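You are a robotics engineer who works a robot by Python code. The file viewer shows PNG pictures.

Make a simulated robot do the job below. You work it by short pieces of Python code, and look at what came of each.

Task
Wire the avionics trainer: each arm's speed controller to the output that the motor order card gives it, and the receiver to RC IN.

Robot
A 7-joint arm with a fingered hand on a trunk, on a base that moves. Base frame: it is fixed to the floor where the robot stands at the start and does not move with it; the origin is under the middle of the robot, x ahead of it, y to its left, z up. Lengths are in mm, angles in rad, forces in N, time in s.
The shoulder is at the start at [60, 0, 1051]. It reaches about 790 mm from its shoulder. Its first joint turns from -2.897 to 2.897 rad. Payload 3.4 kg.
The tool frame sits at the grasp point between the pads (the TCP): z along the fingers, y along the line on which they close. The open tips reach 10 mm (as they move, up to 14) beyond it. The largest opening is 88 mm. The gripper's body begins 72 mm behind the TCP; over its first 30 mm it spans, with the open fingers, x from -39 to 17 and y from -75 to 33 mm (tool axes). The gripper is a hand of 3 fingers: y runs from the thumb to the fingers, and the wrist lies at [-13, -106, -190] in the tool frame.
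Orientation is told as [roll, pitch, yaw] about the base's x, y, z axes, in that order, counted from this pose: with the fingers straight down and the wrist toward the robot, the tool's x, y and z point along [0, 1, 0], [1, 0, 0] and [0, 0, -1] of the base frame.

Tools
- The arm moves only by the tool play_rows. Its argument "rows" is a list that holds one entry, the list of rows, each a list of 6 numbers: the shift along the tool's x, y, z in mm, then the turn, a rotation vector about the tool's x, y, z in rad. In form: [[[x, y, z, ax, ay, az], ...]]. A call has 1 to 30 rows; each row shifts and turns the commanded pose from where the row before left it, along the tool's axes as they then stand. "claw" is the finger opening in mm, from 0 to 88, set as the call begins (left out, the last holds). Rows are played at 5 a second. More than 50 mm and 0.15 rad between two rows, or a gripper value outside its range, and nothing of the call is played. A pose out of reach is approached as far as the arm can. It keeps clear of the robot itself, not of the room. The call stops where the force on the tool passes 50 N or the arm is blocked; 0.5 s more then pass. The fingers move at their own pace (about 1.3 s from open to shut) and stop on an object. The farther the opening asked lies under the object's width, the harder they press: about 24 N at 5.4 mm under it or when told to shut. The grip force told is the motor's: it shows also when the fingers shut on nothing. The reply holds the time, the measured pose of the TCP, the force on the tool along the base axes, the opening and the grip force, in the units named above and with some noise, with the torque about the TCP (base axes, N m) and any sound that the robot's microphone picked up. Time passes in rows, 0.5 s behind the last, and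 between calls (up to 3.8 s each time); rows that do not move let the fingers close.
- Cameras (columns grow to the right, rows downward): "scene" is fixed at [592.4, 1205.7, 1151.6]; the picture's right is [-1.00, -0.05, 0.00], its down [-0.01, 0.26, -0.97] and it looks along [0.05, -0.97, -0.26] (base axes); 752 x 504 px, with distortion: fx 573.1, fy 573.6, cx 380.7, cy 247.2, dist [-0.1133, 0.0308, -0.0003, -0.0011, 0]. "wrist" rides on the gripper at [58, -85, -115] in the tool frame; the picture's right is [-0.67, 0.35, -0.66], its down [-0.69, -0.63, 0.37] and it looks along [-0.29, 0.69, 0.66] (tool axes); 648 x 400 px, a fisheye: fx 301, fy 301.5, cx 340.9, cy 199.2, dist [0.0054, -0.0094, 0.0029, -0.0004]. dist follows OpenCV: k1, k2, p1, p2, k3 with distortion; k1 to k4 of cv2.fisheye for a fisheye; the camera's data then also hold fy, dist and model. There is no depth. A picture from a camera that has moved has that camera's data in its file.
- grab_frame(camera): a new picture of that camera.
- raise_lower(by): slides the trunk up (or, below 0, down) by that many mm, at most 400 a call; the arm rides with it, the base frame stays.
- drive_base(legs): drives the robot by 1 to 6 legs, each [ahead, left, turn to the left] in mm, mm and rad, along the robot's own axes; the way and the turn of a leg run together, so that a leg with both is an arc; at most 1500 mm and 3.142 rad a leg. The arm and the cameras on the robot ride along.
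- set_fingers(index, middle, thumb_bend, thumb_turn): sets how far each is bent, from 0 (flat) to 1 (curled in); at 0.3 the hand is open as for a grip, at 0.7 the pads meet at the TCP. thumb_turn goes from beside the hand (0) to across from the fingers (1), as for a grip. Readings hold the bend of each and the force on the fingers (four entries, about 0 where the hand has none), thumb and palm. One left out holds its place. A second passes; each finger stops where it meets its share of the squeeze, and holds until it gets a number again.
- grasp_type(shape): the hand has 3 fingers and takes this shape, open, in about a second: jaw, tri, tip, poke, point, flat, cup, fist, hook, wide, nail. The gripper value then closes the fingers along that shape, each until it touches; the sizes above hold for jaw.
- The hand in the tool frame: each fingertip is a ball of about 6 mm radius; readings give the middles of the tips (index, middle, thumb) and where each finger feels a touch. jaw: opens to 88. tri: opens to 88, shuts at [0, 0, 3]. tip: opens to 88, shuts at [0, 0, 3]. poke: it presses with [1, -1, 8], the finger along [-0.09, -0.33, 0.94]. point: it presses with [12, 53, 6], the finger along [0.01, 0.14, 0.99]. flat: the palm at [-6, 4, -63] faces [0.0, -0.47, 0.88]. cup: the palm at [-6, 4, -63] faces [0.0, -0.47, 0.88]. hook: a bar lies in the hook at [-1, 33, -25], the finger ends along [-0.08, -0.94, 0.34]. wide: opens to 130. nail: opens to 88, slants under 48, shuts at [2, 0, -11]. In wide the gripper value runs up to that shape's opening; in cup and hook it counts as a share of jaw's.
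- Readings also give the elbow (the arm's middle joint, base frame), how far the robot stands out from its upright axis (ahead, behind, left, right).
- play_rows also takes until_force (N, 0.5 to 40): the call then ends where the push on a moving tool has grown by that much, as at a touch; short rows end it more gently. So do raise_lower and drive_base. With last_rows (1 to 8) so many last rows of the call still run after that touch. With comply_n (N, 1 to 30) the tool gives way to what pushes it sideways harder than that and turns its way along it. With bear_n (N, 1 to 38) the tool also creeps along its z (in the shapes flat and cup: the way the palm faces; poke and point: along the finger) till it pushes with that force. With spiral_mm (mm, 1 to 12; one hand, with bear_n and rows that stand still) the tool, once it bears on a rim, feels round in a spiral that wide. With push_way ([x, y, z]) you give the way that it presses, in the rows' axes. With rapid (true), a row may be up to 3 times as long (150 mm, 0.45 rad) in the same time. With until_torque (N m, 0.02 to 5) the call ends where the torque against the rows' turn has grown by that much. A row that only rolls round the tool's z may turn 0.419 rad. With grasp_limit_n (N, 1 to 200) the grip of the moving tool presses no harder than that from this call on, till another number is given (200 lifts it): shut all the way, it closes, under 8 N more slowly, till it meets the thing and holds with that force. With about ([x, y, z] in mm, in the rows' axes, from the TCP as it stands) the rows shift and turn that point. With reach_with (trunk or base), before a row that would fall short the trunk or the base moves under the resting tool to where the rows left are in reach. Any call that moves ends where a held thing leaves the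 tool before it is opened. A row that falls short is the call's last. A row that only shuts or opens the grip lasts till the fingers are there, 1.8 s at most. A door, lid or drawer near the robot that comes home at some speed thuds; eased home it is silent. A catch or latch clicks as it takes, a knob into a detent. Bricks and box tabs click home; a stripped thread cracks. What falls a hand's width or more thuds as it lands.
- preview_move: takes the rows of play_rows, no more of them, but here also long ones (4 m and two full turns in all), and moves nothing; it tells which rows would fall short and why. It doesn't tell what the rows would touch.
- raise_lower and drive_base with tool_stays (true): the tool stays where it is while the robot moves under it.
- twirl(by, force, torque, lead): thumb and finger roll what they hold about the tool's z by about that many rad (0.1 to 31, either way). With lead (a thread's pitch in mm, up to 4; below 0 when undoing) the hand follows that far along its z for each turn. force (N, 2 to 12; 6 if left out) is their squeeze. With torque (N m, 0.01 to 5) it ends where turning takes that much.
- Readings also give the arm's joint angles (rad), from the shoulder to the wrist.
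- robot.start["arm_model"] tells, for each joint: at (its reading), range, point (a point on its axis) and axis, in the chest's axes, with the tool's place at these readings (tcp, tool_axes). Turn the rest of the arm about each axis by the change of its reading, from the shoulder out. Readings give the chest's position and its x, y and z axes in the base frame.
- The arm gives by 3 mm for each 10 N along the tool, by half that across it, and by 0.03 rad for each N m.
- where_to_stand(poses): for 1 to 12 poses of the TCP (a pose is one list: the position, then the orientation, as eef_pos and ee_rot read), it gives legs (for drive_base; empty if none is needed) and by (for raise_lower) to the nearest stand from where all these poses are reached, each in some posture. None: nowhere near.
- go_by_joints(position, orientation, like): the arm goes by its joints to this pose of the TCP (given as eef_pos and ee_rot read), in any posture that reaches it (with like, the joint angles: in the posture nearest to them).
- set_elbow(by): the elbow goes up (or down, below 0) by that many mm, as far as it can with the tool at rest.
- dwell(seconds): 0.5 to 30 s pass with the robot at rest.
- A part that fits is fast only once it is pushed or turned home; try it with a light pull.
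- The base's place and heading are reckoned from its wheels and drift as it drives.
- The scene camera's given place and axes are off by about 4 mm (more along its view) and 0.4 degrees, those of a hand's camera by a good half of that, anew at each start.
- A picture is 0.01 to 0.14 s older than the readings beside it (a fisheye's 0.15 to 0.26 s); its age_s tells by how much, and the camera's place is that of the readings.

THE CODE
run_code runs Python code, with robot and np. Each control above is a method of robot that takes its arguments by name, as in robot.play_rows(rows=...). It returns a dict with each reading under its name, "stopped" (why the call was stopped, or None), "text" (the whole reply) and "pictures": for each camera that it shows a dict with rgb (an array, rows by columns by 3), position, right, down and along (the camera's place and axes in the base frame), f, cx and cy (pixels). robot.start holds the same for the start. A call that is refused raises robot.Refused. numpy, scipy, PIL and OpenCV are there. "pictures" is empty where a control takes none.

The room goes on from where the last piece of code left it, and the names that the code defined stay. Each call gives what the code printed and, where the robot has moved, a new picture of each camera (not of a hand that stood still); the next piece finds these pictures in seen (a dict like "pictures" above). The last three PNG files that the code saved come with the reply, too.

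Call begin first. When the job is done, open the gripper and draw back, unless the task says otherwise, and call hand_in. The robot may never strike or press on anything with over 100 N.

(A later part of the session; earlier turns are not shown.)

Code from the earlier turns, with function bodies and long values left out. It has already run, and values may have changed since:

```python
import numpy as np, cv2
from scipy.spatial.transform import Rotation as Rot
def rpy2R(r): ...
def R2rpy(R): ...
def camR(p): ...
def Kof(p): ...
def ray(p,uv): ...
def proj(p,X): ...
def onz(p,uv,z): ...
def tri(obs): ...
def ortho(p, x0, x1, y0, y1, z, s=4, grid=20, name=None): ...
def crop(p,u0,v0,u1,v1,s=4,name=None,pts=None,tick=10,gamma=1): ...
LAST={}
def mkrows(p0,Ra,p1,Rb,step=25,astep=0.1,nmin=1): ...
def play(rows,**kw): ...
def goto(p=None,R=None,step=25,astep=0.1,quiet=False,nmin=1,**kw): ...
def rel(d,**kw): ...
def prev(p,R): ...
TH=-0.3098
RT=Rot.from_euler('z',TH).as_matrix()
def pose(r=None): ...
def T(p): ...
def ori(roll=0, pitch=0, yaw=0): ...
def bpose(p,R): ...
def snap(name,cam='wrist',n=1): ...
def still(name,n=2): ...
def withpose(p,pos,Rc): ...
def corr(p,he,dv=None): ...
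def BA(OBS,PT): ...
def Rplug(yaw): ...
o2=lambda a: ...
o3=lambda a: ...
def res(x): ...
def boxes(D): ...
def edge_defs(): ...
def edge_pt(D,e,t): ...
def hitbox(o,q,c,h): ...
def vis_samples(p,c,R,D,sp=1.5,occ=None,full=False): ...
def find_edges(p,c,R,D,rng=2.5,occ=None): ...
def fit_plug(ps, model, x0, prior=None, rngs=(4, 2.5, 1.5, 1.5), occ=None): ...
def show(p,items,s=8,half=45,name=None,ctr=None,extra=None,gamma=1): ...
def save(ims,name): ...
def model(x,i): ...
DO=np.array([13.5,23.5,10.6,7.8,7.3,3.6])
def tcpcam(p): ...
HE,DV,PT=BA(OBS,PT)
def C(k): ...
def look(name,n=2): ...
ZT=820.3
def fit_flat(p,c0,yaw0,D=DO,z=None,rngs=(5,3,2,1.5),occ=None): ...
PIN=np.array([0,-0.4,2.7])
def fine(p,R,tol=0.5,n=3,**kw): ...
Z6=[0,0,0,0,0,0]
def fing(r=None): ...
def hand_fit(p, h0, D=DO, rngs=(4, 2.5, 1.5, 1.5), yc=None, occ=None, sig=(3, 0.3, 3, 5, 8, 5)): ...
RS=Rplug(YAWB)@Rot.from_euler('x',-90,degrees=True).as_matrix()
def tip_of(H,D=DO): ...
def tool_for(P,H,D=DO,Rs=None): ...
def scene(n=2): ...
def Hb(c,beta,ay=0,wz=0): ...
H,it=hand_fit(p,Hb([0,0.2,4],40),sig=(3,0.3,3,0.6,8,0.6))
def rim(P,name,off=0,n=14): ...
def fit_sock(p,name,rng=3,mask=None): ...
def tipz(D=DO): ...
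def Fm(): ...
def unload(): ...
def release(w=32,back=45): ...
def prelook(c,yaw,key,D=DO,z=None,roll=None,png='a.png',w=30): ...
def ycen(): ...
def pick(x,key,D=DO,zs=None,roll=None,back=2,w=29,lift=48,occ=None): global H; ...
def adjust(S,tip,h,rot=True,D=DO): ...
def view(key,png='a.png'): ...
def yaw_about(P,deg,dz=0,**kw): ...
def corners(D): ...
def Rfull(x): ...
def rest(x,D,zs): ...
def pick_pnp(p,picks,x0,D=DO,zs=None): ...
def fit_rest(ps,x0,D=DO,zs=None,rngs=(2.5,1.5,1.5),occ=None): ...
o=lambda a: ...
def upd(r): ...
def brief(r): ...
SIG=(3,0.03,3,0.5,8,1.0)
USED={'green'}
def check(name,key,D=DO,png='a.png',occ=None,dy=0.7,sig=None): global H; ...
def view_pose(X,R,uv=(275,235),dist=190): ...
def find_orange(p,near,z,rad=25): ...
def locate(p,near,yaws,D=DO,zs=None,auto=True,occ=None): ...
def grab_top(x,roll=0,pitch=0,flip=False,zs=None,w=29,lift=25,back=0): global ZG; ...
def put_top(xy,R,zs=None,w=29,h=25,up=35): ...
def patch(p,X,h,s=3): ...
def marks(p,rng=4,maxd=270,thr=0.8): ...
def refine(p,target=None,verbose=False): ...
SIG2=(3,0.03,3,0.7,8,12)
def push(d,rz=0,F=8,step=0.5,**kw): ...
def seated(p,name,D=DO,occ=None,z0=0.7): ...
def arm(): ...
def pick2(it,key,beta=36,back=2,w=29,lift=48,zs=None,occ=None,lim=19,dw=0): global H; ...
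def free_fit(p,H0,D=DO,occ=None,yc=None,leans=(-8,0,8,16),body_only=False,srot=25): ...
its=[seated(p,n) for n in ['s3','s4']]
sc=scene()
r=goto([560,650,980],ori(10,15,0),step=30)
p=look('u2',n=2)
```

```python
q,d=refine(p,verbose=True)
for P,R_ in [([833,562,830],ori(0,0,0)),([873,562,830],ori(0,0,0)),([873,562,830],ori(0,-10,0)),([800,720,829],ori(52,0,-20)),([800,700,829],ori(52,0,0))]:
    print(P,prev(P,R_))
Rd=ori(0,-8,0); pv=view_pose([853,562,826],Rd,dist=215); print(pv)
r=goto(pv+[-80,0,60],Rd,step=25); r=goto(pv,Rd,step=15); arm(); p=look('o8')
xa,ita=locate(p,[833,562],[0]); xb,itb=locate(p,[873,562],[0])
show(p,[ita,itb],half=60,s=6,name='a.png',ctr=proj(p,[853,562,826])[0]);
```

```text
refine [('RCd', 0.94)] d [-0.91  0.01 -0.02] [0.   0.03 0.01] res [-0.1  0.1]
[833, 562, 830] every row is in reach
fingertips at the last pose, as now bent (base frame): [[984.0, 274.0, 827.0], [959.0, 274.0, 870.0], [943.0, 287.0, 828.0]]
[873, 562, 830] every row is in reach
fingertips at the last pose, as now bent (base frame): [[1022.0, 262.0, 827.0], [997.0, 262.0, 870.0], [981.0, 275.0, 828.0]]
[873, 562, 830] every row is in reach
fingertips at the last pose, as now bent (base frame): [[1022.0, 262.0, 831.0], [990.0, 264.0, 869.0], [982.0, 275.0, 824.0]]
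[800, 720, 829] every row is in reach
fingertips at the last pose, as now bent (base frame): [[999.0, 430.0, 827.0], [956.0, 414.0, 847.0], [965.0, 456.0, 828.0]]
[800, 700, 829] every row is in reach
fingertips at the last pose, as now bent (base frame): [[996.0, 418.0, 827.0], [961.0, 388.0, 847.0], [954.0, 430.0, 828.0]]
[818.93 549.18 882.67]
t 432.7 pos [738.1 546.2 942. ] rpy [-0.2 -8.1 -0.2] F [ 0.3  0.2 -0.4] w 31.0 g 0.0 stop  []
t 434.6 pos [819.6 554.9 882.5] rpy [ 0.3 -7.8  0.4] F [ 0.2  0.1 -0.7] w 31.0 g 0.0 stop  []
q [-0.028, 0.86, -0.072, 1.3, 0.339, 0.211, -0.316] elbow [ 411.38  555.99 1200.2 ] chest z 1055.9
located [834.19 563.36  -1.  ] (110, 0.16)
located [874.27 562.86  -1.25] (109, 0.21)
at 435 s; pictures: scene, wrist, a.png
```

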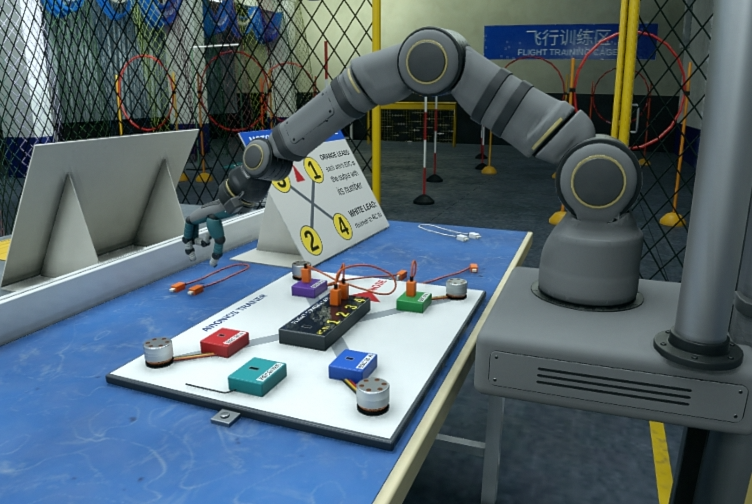

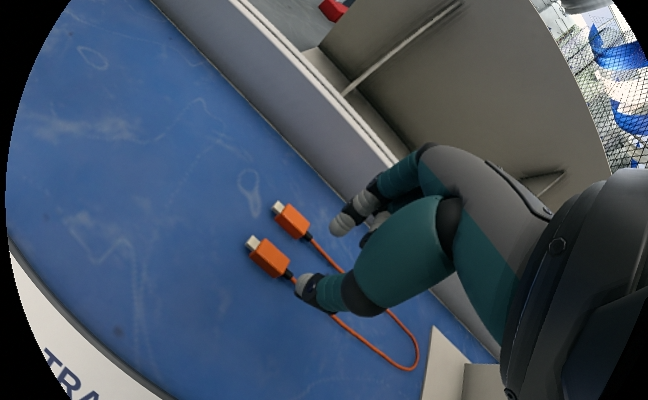

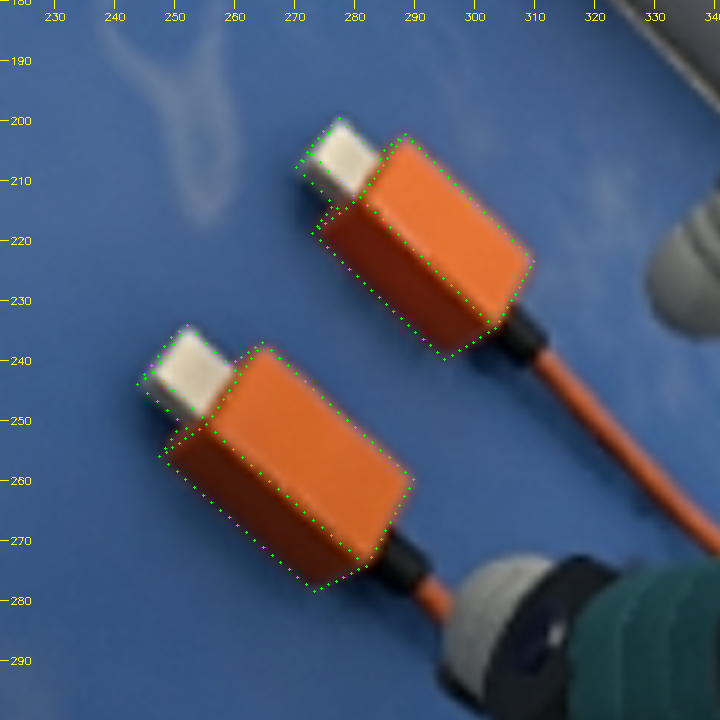

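```python
def grab_top(x,roll=0,pitch=0,flip=False,zs=None,w=29,lift=25,back=0):
    zs=ZT if zs is None else zs
    Rg=Rplug(x[2]+(180 if flip else 0))@ori(roll,pitch,0)
    pg=np.array([x[0],x[1],zs+7.5])+Rplug(x[2])@[0,-back,0]-Rg@PIN
    r=goto(pg+[0,0,35],Rg,step=20,claw=w,quiet=True,grasp_limit_n=19)
    r=fine(pg+[0,0,10],Rg,step=6,n=1,tol=1,until_force=3)
    if r['stopped']: return False
    r=goto(pg-[0,0,3],Rg,step=1,until_force=2,quiet=True); fing()
    if pose()[0][2]-pg[2]>3: print('odd touch height',pose()[0][2]-pg[2]); return False
    rel([0,0,0.8],quiet=True)
    r=play([Z6]*4,claw=0); brief(r); fing()
    if r['gripper_width']<4: print('empty'); return False
    global ZG; ZG=pose()[0][2]-zs
    r=rel([0,0,lift],step=8); return r['gripper_width']>4
ok=grab_top(xa,lift=15)
if ok: print(put_top([790,700],ori(0,0,-8),h=15))
Rd=ori(0,-8,0); pv=view_pose([865,570,826],Rd,dist=225)
r=goto(pv,Rd,step=15); p=look('o9')
ortho(p,740,930,440,760,827,s=3.5,grid=20,name='a.png');
```

```text
t 438.4 pos [833.1 562.8 840.3] rpy [-0.1 -0.1 -0.8] F [-0.4  0.6  0.1] w 29.1 g 0.0 stop  []
t 441.5 pos [833.3 562.  829.6] rpy [-0.2  0.1 -1.3] F [-0.4 -0.5  1.7] w 29.3 g 0.0 stop stopped in row 13: the force on the tool changed by as much  []
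tips [[-0.5, 20.3, 3.1], [-7.5, -3.0, -39.5], [-0.1, -21.0, 3.0]] ff [0.3, 0.1, 0.1, 0.0, 1.4, 0.0] touch [None, None, [2.8, -24.0, 10.1]] M [0.0, 0.03, 0.01]
t 444.8 pos [834.7 561.8 830.8] rpy [-0.2  0.1 -1.3] F [0.4 0.4 0.8] w 9.2 g 19.3 stop  []
tips [[2.5, 11.3, 2.9], [-6.9, -3.4, -46.2], [-0.5, -8.5, 2.3]] ff [16.6, 0.0, 0.0, 0.0, 16.6, 0.0] touch [[2.7, 8.3, 3.0], None, [-1.0, -5.7, 1.9]] M [-0.04, 0.02, -0.03]
t 446.0 pos [833.1 562.3 845.6] rpy [-0.2  0.1 -1.3] F [ 1.7 -0.9  0.5] w 9.2 g 18.5 stop  []
t 452.2 pos [791.2 700.1 847.7] rpy [ 0.3 -0.1 -7.9] F [-0.4 -0.  -0.9] w 9.5 g 18.8 stop  []
t 455.6 pos [789.4 700.9 831. ] rpy [ 0.2 -0.2 -8.4] F [ 0.3 -0.2  0.7] w 9.7 g 19.1 stop stopped in row 9: the force on the tool changed by as much a []
t 457.4 pos [789.4 700.8 831. ] rpy [ 0.3 -0.2 -8.4] F [ 0.5 -0.3  0.3] w 28.7 g 0.0 stop  []
t 458.9 pos [788.7 702.1 865.5] rpy [ 0.3 -0.2 -8.4] F [0.  0.2 0.1] w 28.7 g 0.0 stop  []
True
t 461.4 pos [827.7 560.3 891. ] rpy [-0.4 -7.8  0.1] F [ 0.2  0.1 -0.4] w 28.7 g 0.1 stop  []
at 462 s; pictures: scene, wrist, a.png
```

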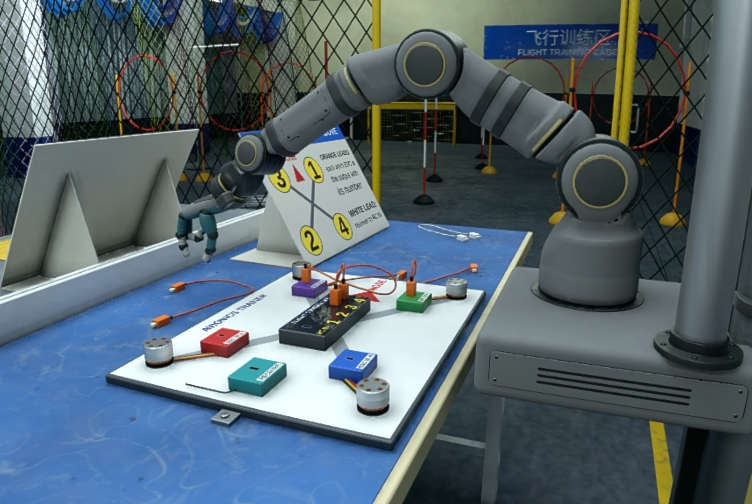

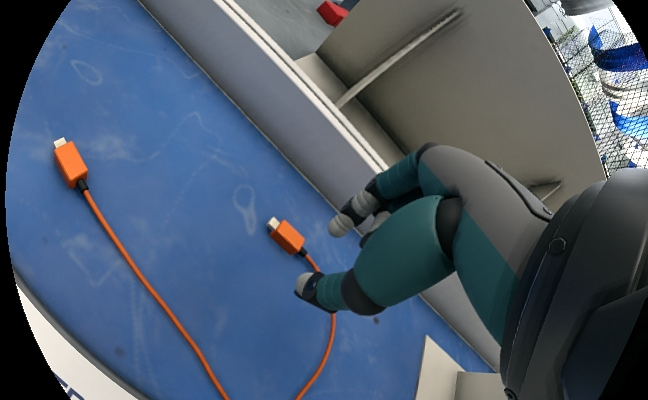

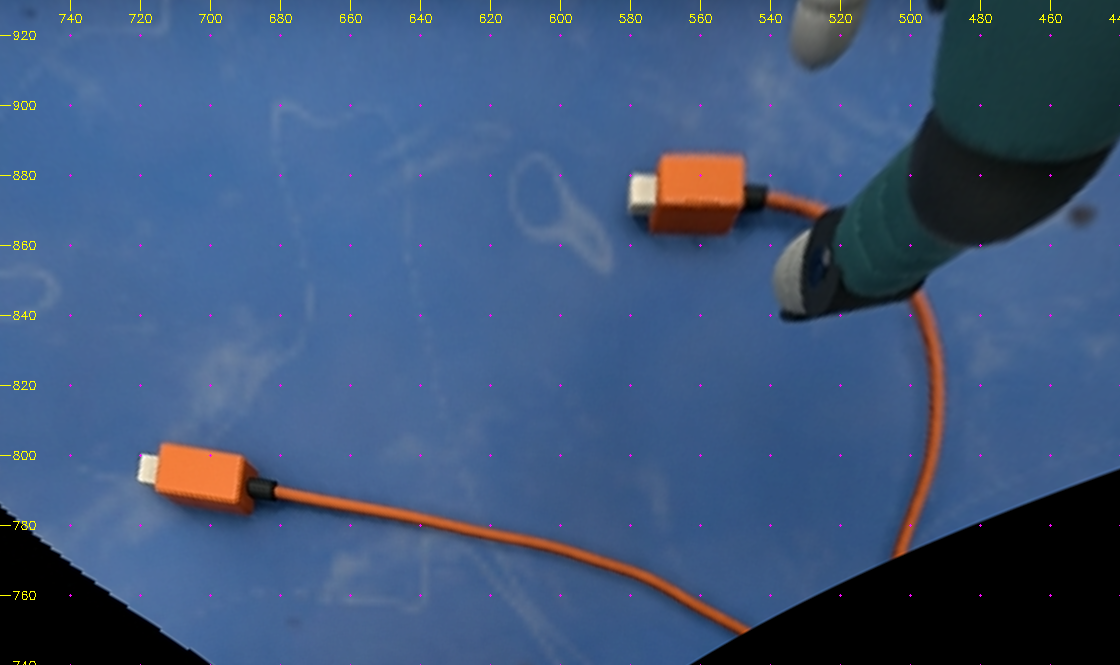

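```python
xb,itb=locate(p,[874,562],[-1])
ok=grab_top(xb,pitch=-4,lift=15)
if ok: print(put_top([838,735],ori(0,-4,-12),h=15))
r=rel([-30,0,40],step=15)
Rg=ori(53,0,-8); pv=view_pose([792,701,826],Rg,uv=(305,245),dist=195); print(pv)
r=goto(pv+[0,0,50],Rg,step=15); arm()
r=goto(pv,Rg,step=10,until_force=4); arm()
p=look('o10'); x,it=locate(p,[792,701],[-8]); show(p,[it],name='a.png');
```

```text
located [875.15 561.11  -1.85] (108, 0.16)
t 465.7 pos [874.5 560.6 839.6] rpy [ 0.2 -4.1 -1.9] F [ 0.7 -0.1  0.1] w 28.7 g 0.1 stop  []
t 468.6 pos [876.3 561.9 831.1] rpy [ 0.3 -4.  -1.8] F [ 0.7 -1.2  0.8] w 28.9 g 0.1 stop stopped in row 12: the force on the tool changed by as much  []
tips [[0.5, 19.7, 3.1], [-7.0, -2.3, -40.0], [-0.1, -20.8, 2.5]] ff [0.0, 0.0, 0.0, 0.1, 1.6, 0.0] touch [None, None, [3.6, -24.2, 10.9]] M [-0.03, 0.01, 0.04]
t 471.2 pos [876.8 561.3 832.6] rpy [ 0.3 -4.  -1.8] F [ 0.1  0.4 -0.5] w 9.4 g 18.8 stop  []
tips [[0.5, 7.9, 3.5], [-6.8, -1.7, -45.2], [0.6, -12.0, 2.1]] ff [17.4, 0.1, 0.0, 0.0, 17.4, 0.0] touch [[1.0, 5.2, 3.2], None, [0.9, -8.7, 2.3]] M [0.0, -0.01, 0.03]
t 472.1 pos [876.4 560.6 847.6] rpy [ 0.1 -3.6 -1.8] F [-0.  -0.2 -0.9] w 9.4 g 19.1 stop  []
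t 479.9 pos [836.6 735.4 845.3] rpy [ -0.4  -4.3 -11.9] F [ 0.4 -0.9 -0.3] w 9.1 g 19.0 stop  []
t 483.3 pos [839.3 735.7 831.5] rpy [  0.   -4.  -11.9] F [-0.2  0.6  0.3] w 9.1 g 18.6 stop stopped in row 8: the force on the tool changed by as much a []
t 485.1 pos [837.7 735.  831.6] rpy [  0.   -4.  -11.9] F [0.8 0.1 0.6] w 28.6 g 0.1 stop  []
t 486.6 pos [837.8 733.6 866.8] rpy [  0.   -4.  -11.9] F [ 0.5  0.2 -0.4] w 28.6 g 0.0 stop  []
True
t 487.9 pos [808.9 733.7 907.1] rpy [  0.   -4.  -11.9] F [-0.8  1.1  0.5] w 28.6 g 0.0 stop  []
[768.71 675.97 848.25]
t 490.5 pos [767.2 676.2 897.6] rpy [53.1 -0.3 -8.2] F [ 0.  -0.1  0.4] w 28.6 g 0.0 stop  []
q [0.763, 1.196, 1.047, 1.587, 0.279, 0.061, -0.321] elbow [ 392.25  400.24 1137.9 ] chest z 1055.9
t 493.2 pos [768.7 674.9 847.8] rpy [53.2  0.3 -8. ] F [ 0.6 -0.  -0.1] w 28.6 g 0.2 stop  []
q [0.754, 1.36, 1.045, 1.52, 0.215, 0.047, -0.391] elbow [ 396.04  396.94 1093.6 ] chest z 1055.9
located [791.84 702.77 -12.99] (92, 0.13)
at 494 s; pictures: scene, wrist, a.png
```

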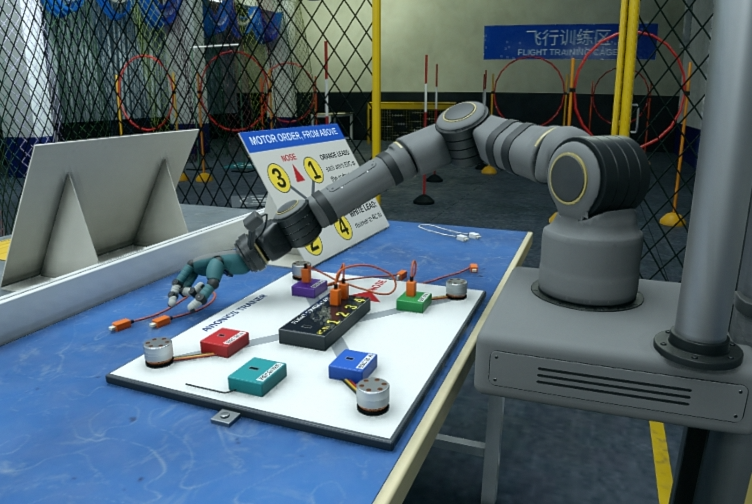

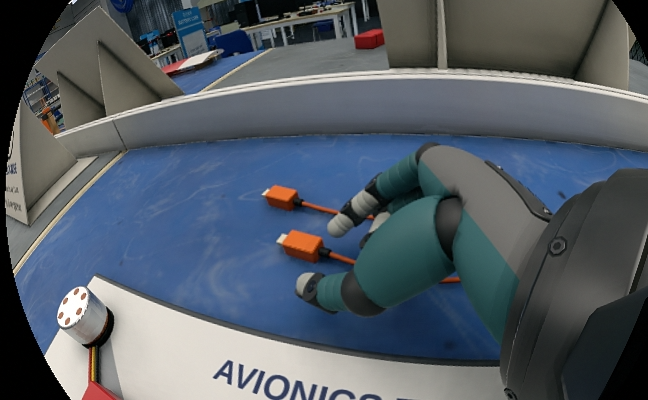

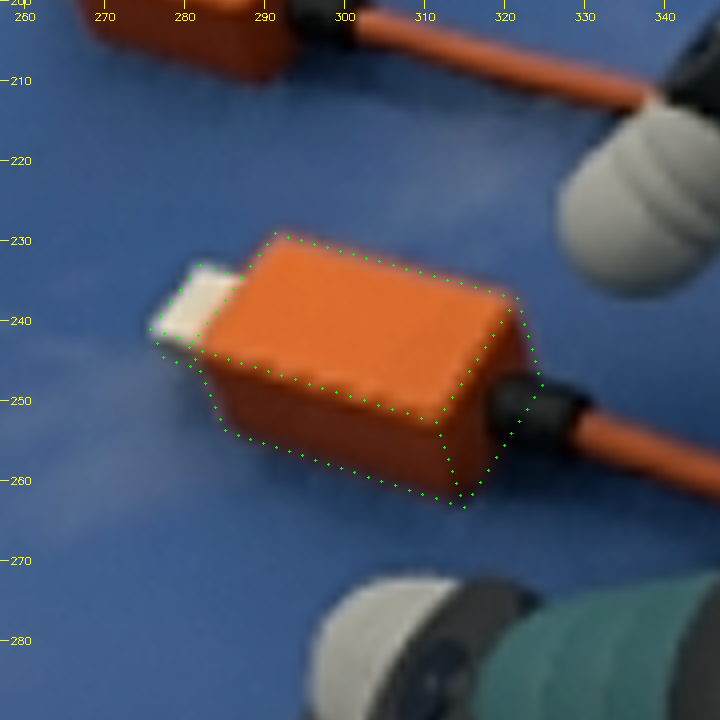

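```python
print(pick2(it,'k1',beta=37,w=28)); arm()
```

```text
grasp pose [791.3  698.63 828.6 ] [ 53.     0.   -12.99]
t 497.8 pos [790.  699.  838.1] rpy [ 53.    0.4 -13.1] F [0.1 0.6 0. ] w 28.6 g 0.1 stop  []
q [0.635, 1.386, 1.021, 1.452, 0.25, -0.077, -0.342] elbow [ 416.96  422.11 1086.8 ] chest z 1055.9
t 501.2 pos [793.  698.3 829.3] rpy [ 53.3   0.  -13.1] F [-0.2 -1.9  2.1] w 27.6 g 0.1 stop stopped in row 15: the force on the tool changed by as much  []
tips [[-0.6, 19.6, 4.0], [-6.9, -2.7, -39.9], [-0.7, -21.8, 3.0]] ff [0.0, 0.0, 0.1, 0.1, 2.1, 0.1] touch [None, None, [-3.3, -23.5, 10.3]] M [0.06, 0.07, 0.02]
t 504.4 pos [792.6 698.7 829.7] rpy [ 52.9  -0.2 -13.1] F [-0.8  0.6 -0.8] w 8.6 g 19.5 stop  []
tips [[0.8, 8.2, 2.9], [-7.2, -2.6, -47.1], [0.3, -11.5, 2.7]] ff [18.1, 0.0, 0.0, 0.1, 18.3, 0.1] touch [[1.2, 4.6, 2.9], None, [0.7, -9.6, 1.7]] M [0.0, 0.01, 0.01]
t 506.1 pos [792.1 698.  876.6] rpy [ 52.9  -0.2 -13.1] F [-0.4 -0.   0.1] w 8.6 g 18.9 stop  []
tips [[0.8, 8.2, 2.9], [-7.1, -2.9, -49.1], [0.3, -11.5, 2.7]] ff [18.1, 0.0, 0.0, 0.0, 18.1, 0.0] touch [[1.2, 4.9, 2.1], None, [-0.8, -8.8, 1.4]] M [-0.01, -0.01, 0.0]
hand fit [-0.29  0.   -1.47 -0.02  0.19 -0.03] (52, 0.22) c [-0.29 -2.    2.53] beta 37.2 a_y -0.0 w [ 0.  1. -0.] tip [11.23 -2.   17.71]
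True
q [0.634, 1.253, 1.004, 1.497, 0.304, -0.058, -0.291] elbow [ 409.29  428.69 1119.8 ] chest z 1055.9
at 507 s; pictures: scene, wrist, a.png
```

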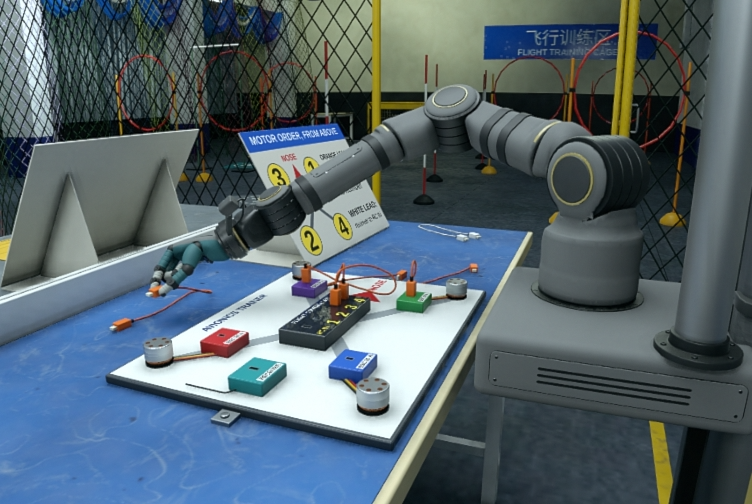

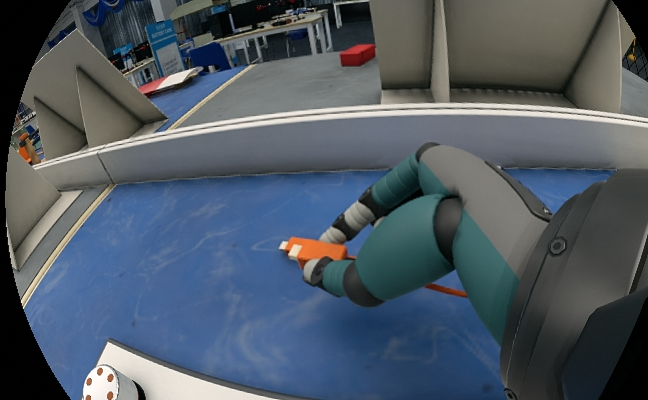

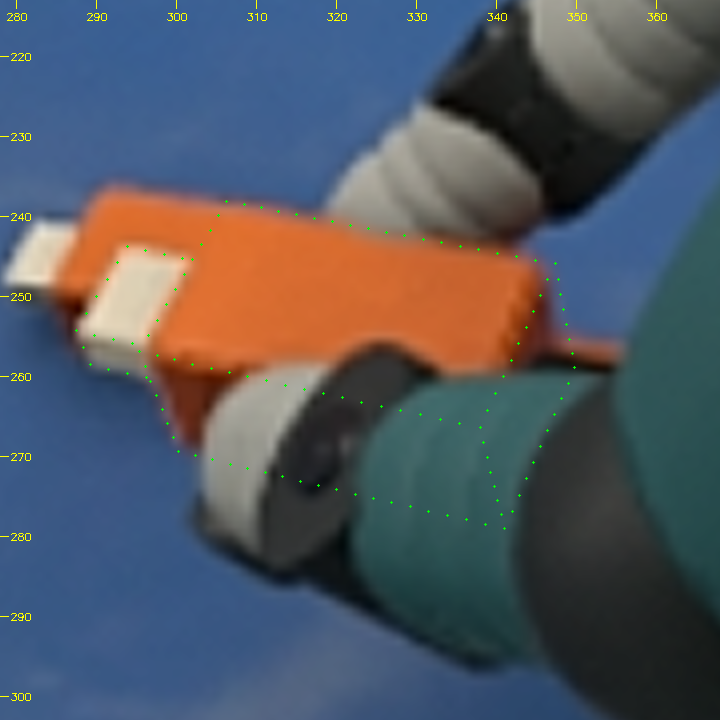

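```python
r=goto([750,710,925],ori(25,0,-8),step=15,astep=0.08)
pt_,Rt=tool_for(PT['red']+[0,0,20],H)
r=goto(pt_+[10,-10,40],Rt,step=15,astep=0.08); arm()
r=goto(pt_,Rt,step=8,until_force=4); fing()
S,tip=check('red','k2',dy=0.2,sig=SIG2)
adjust(S,tip,4)
S,tip=check('red','k3',dy=0.2,png='b.png',sig=SIG2); fing()
```

```text
t 508.9 pos [750.1 711.4 927. ] rpy [24.9  0.1 -7.8] F [ 0.2 -0.3  0.1] w 8.3 g 19.2 stop  []
t 512.3 pos [651.4 751.7 931.1] rpy [-37.1  -0.2  -1. ] F [-0.2  0.  -0.2] w 8.4 g 18.8 stop  []
q [-1.316, 0.885, -0.878, 1.487, -0.309, 0.834, 0.7] elbow [ 278.3   756.56 1204.1 ] chest z 1056.5
t 514.6 pos [641.2 758.8 890.3] rpy [-37.4   0.2  -0.7] F [-0.  -0.5  0.9] w 8.4 g 18.7 stop  []
tips [[0.8, 8.2, 2.9], [-7.1, -2.9, -49.1], [1.5, -12.2, 1.7]] ff [18.5, 0.0, 0.0, 0.0, 18.5, 0.0] touch [[1.2, 4.9, 3.0], None, [1.1, -8.6, 1.6]] M [0.01, 0.01, -0.01]
refine marks 2 d [-2.3   0.18  0.43] [-0.03 -0.02 -0.11]
hand fit [0.27 0.   0.19 0.01 0.81 0.25] (51, 0.26) c [-0.45 -1.37  3.57] beta 38.0 a_y 0.1 w [-0.  1.  0.] tip [11.28 -1.33 18.58]
yc -1.38 TIP-SOCKET [-1.66 -1.87 18.05] rot err [ 0.61  0.   -0.16]
t 517.0 pos [643.2 760.8 876.2] rpy [-38.   -0.1  -0.8] F [ 0.6  0.1 -0.6] w 7.7 g 18.7 stop  []
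refine marks 2 d [-1.15  0.37  1.11] [-0.04 -0.02 -0.06]
hand fit [ 0.15  0.    0.01 -0.01 -0.48  0.15] (56, 0.23) c [-0.6  -0.92  4.19] beta 37.5 a_y 0.1 w [-0.  1. -0.] tip [11.   -0.89 19.3 ]
yc -0.92 TIP-SOCKET [ 1.94 -0.5   4.26] rot err [-0.5  -0.11 -0.13]
tips [[0.8, 9.6, 3.7], [-7.1, -2.9, -49.1], [-0.3, -12.3, 1.6]] ff [17.2, 0.0, 0.1, 0.0, 17.2, 0.0] touch [[1.0, 5.5, 2.8], None, [0.0, -8.2, 2.3]] M [0.03, -0.03, 0.0]
at 518 s; pictures: scene, wrist, a.png, b.png
```

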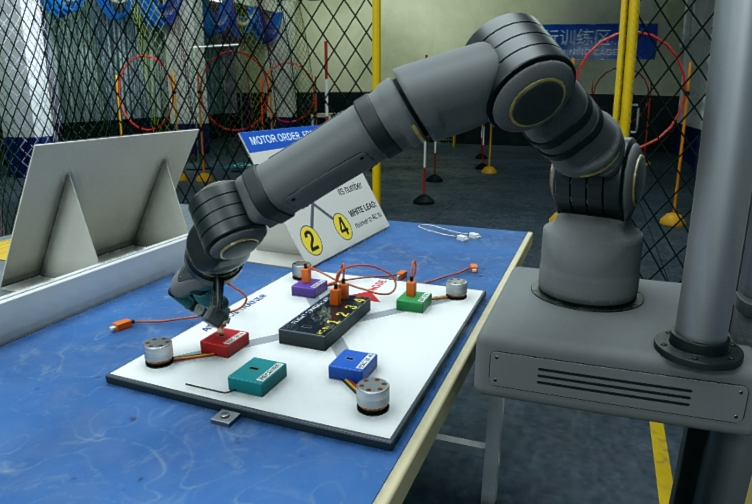

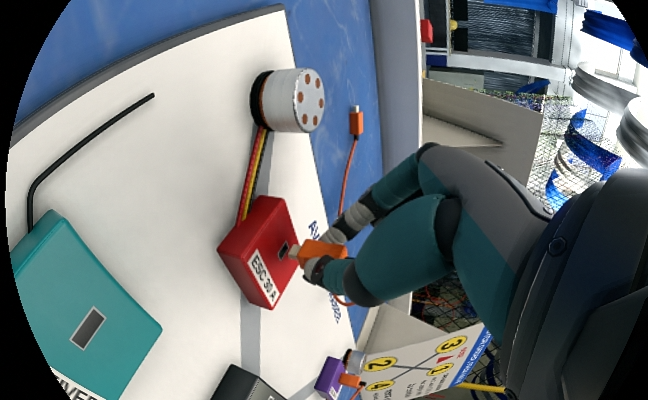

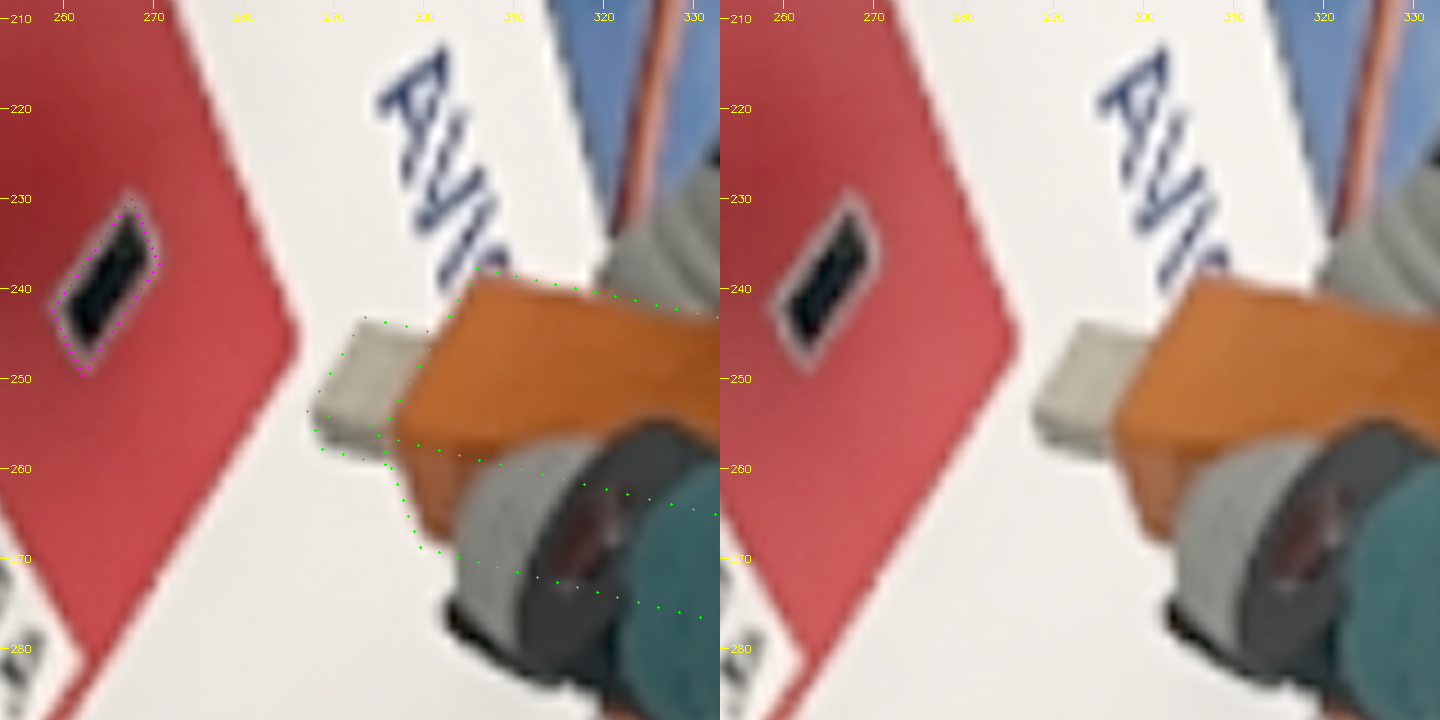

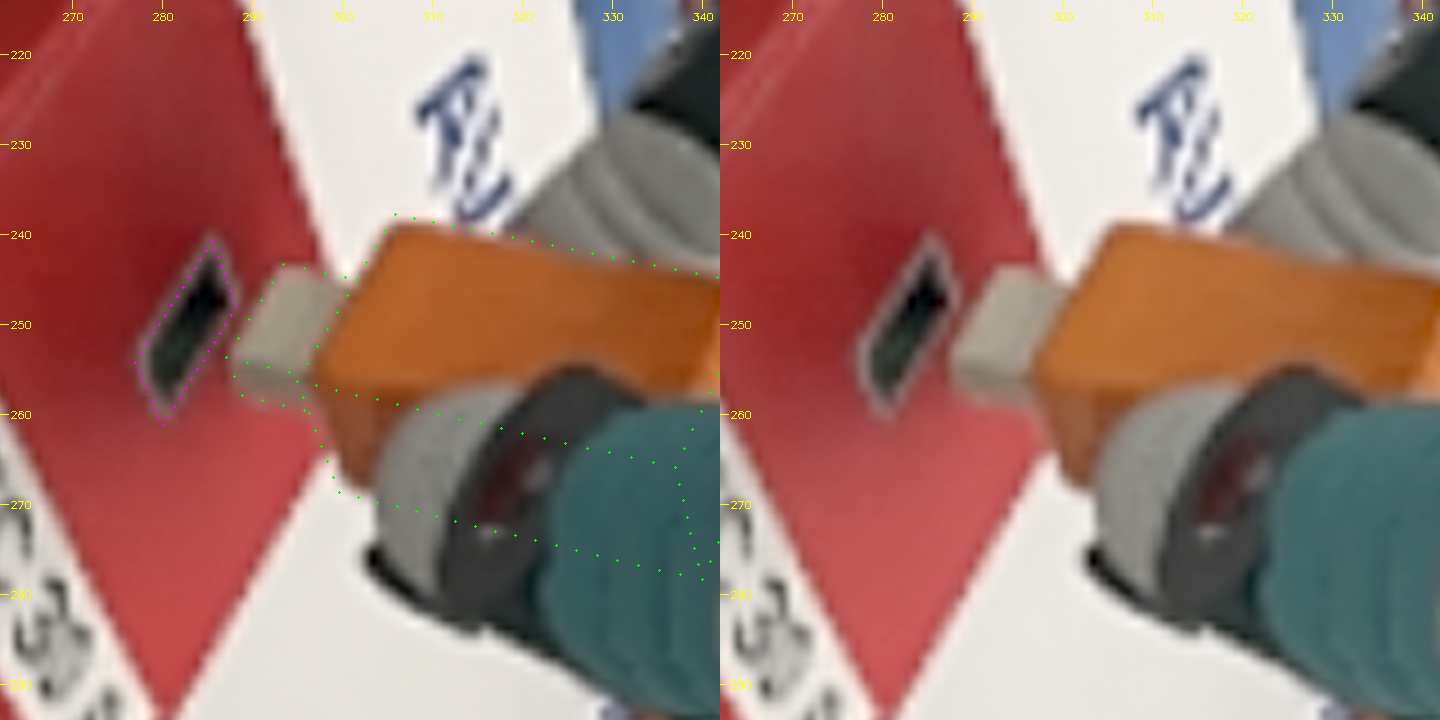

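```python
YS=[-1.58,-1.12,-1.85,-1.35]
def check(name,key,D=DO,png='a.png',occ=None,dy=0.1,sig=None,fresh=False):
    global H,YS
    if fresh: YS=[]
    for i in range(3):
        upd(robot.dwell(seconds=0.5)); y=ycen()
        if y is not None: YS.append(y)
    snap(key,n=2); p=C(key); yc=(np.mean(YS[-8:])+dy) if YS else H[0][1]
    b=np.degrees(np.arctan2(H[1][0,1],H[1][2,1])); c0=H[0]+(yc-H[0][1])*np.array([-.68,1,1.36])
    p,d=refine(p,name if tipz(D)[2]-PT[name][2]>2.5 else None)
    H,it=hand_fit(p,Hb(c0,b),D=D,yc=yc,sig=sig or SIG2,occ=occ)
    tip=p['tcp']+p['R']@tip_of(H,D); S=PT[name]
    Rp=p['R']@H[1]; err=np.degrees(Rot.from_matrix(Rp@RS.T).as_rotvec())
    print('yc',round(yc,2),'TIP-SOCKET',tip-S,'CENTRE',(it[0]-S)[:2],'rot err',err)
    ctr=np.array([313,250]) if tip[2]-S[2]<7 else (proj(p,S)[0]+proj(p,it[0])[0])/2
    save([show(p,[it],ctr=ctr,half=42,s=9,extra=rim(S,name),gamma=0.7),crop(p,int(ctr[0]-42),int(ctr[1]-42),int(ctr[0]-42)+84,int(ctr[1]-42)+84,s=9,gamma=0.6)],png)
    return S,tip
r=rel([-1.4,-0.2,-2.5],nmin=2,until_force=2)
S,tip=check('red','k4')
```

```text
t 519.0 pos [640.2 761.4 874.9] rpy [-38.   -0.1  -0.8] F [0.6 0.8 0.1] w 7.7 g 18.8 stop  []
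refine marks 2 d [-0.57  0.17  0.82] [-0.02 -0.02 -0.03]
hand fit [-0.06  0.    0.16  0.01  0.28 -0.07] (52, 0.18) c [-0.47 -1.21  3.97] beta 37.8 a_y -0.1 w [0. 1. 0.] tip [11.21 -1.22 19.02]
yc -1.21 TIP-SOCKET [-0.49  0.15  2.57] CENTRE [-0.48  0.22] rot err [-0.21  0.04  0.06]
at 521 s; pictures: scene, wrist, a.png
```

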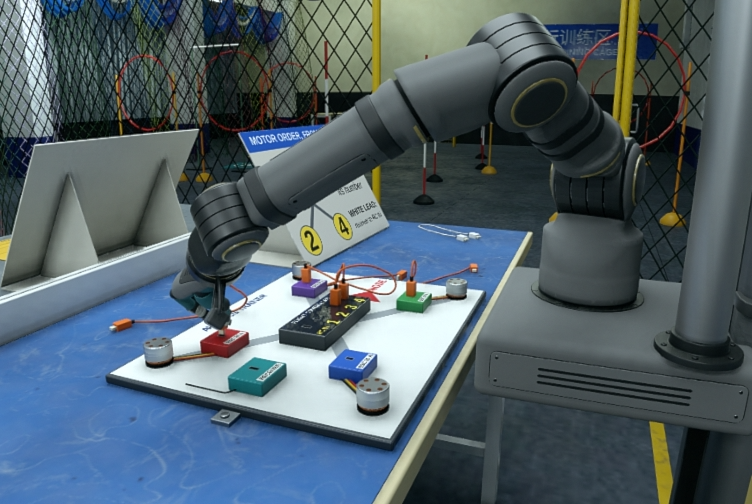

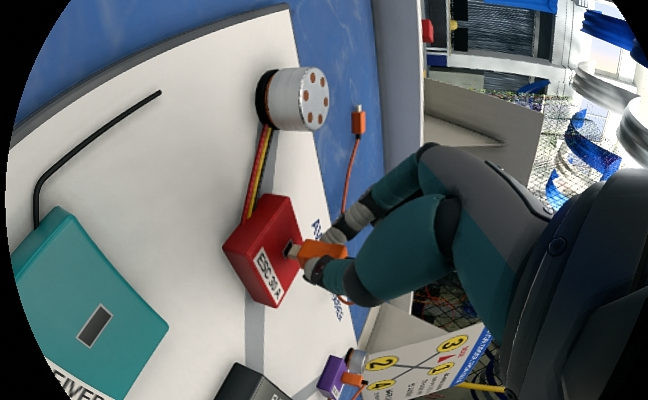

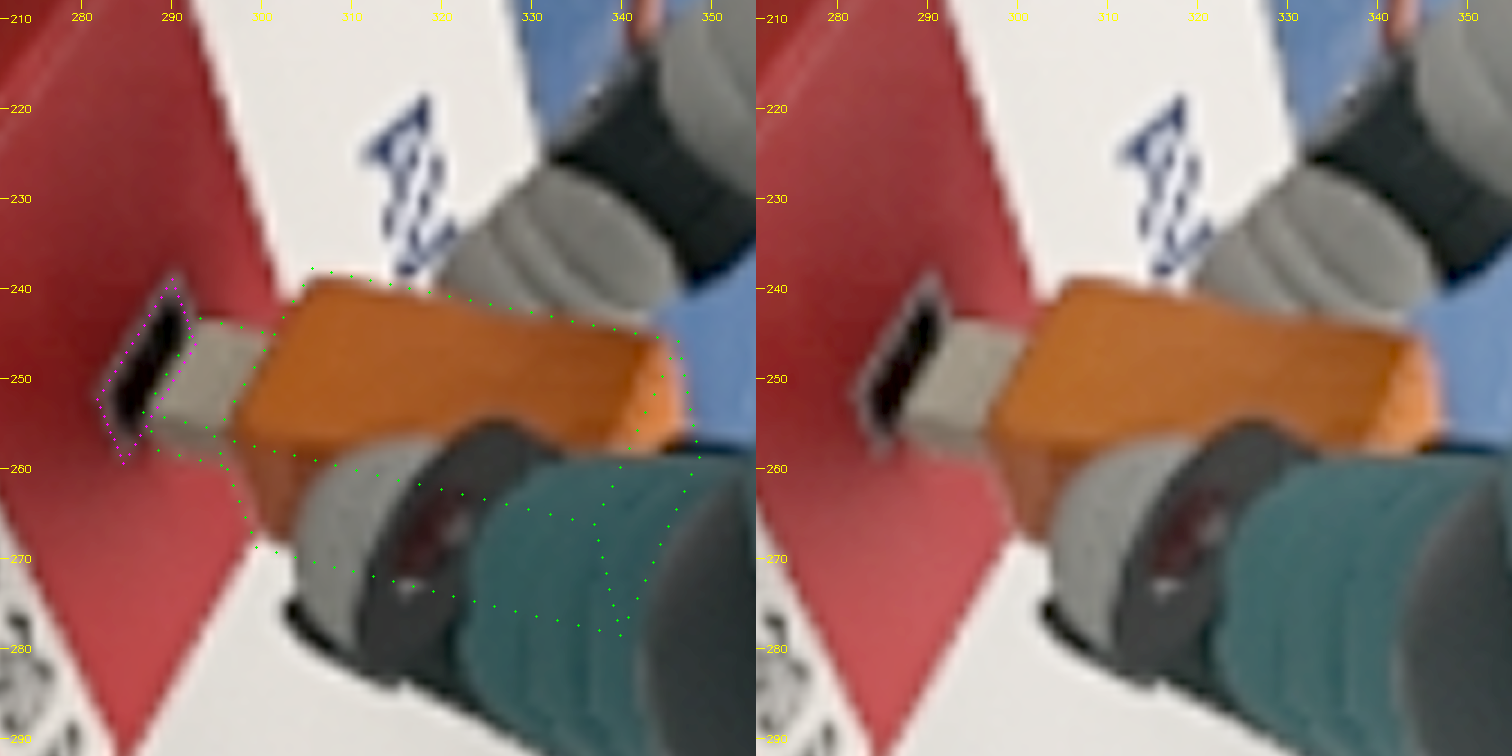

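```python
r=rel([0.6,0,-1],quiet=True)
push([0,0,-8],F=4)
S,tip=check('red','k5',fresh=True); print(Fm())
```

```text
t 523.9 pos [643.  761.1 871.4] rpy [-38.   -0.1  -0.8] F [ 1.7 -0.6  1.7] w 7.6 g 18.9 stop stopped in row 11: the force on the tool changed by as much  []
tips [[0.8, 9.6, 3.7], [-7.1, -2.9, -49.1], [0.1, -10.8, 2.2]] ff [17.7, 0.0, 0.0, 0.0, 17.4, 0.1] touch [[-0.4, 6.2, 2.8], None, [0.1, -8.2, 1.9]] M [-0.02, 0.01, 0.02]
refine marks 2 d [-2.26  0.38 -0.14] [-0.02 -0.02 -0.03]
hand fit [ 0.04  0.   -0.42 -0.05 -4.27  4.41] (50, 0.2) c [-0.52 -1.07  3.74] beta 33.4 a_y 2.6 w [-0.08  1.   -0.  ] tip [ 9.96 -0.2  19.62]
yc -1.07 TIP-SOCKET [ 1.36 -1.25 -1.3 ] CENTRE [0.47 0.28] rot err [-4.51 -2.82 -3.45]
[0.22 0.08 2.61]
at 526 s; pictures: scene, wrist, a.png
```

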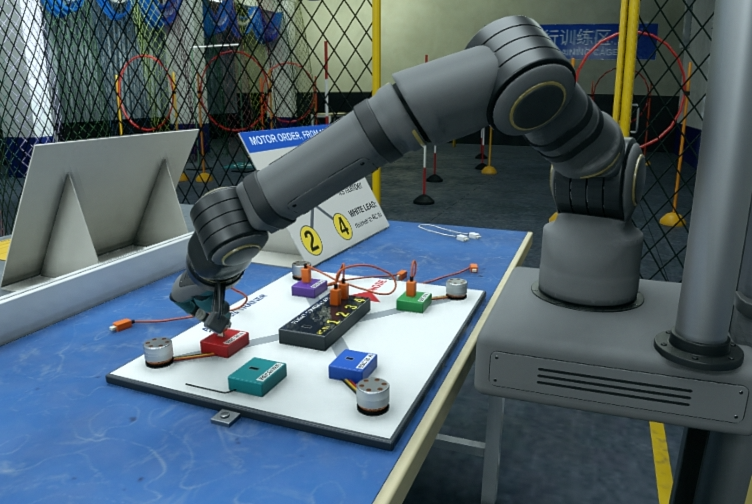

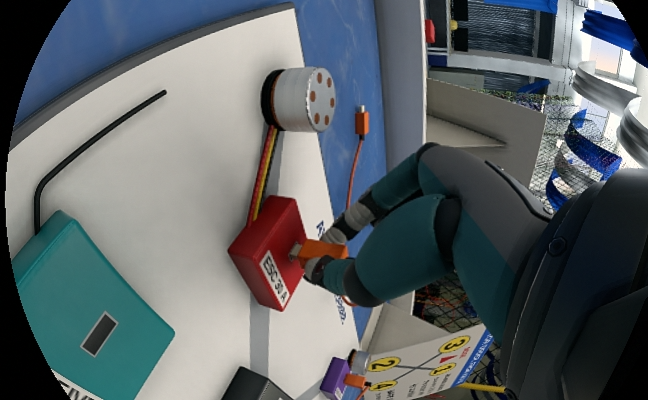

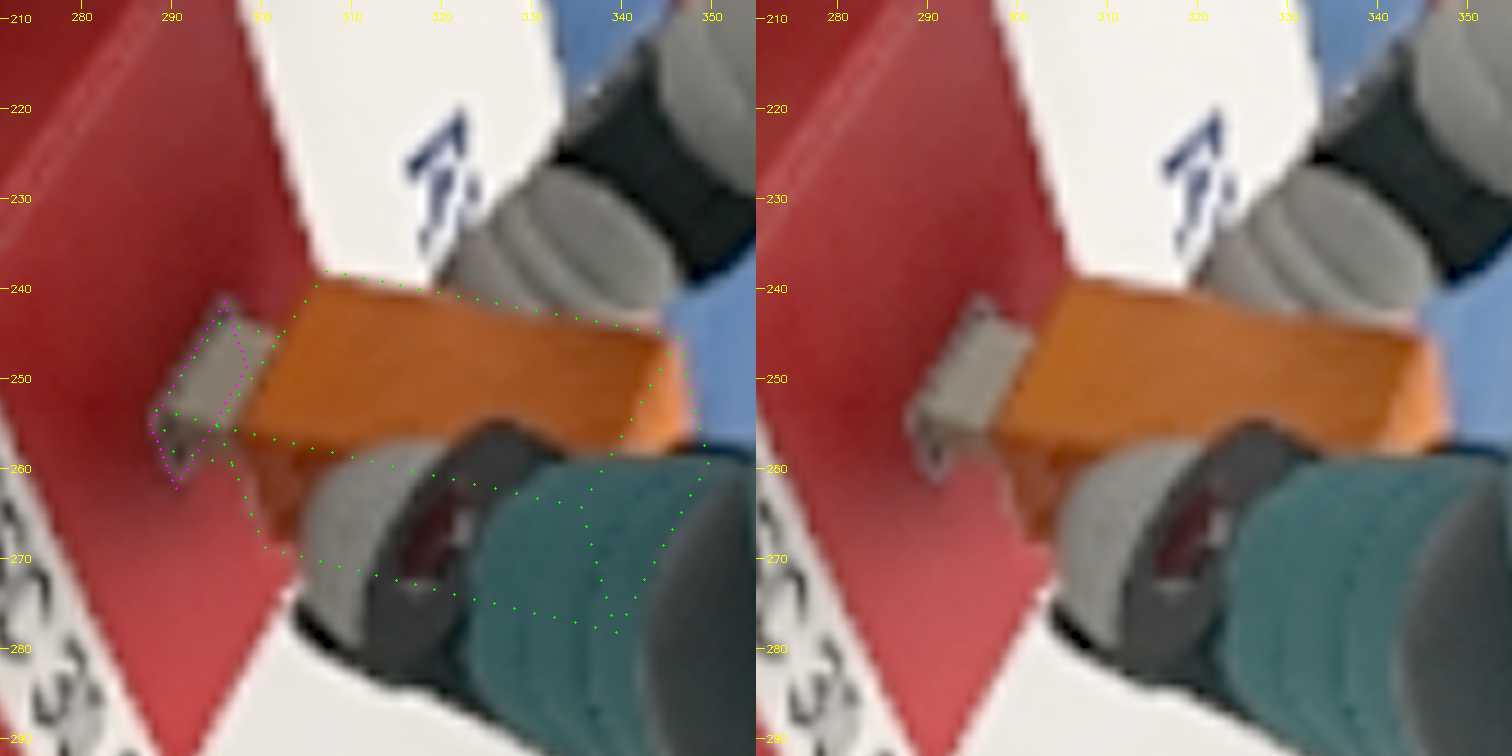

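```python
r=push([-0.5,0,-10],F=9)
S,tip=check('red','k6',sig=SIG); print(Fm())
```

```text
t 530.9 pos [640.4 762.3 865.5] rpy [-37.9  -0.1  -0.8] F [ 1.1 -0.6  4.7] w 7.3 g 18.6 stop stopped in row 21: the force on the tool changed by as much  ['heard: snap']
tips [[0.7, 8.3, 2.5], [-7.1, -2.9, -49.1], [0.5, -11.7, 1.2]] ff [17.3, 0.0, 0.0, 0.1, 17.0, 0.0] touch [[0.7, 6.7, 2.9], None, [1.8, -7.7, 2.0]] M [-0.01, -0.03, 0.04]
refine marks 0 d [ 0.07  0.16 -0.14] [-0.   -0.01 -0.01]
hand fit [-0.29  0.   -0.36  0.01  7.5   0.03] (33, 0.27) c [-0.79 -1.1   3.33] beta 41.0 a_y 0.0 w [-0.  1.  0.] tip [11.7  -1.1  17.71]
yc -1.1 TIP-SOCKET [ 0.31  2.03 -6.87] CENTRE [0.29 0.99] rot err [ 3.13 -0.05  0.29]
[-0.47  1.31  3.92]
at 533 s; pictures: scene, wrist, a.png
```

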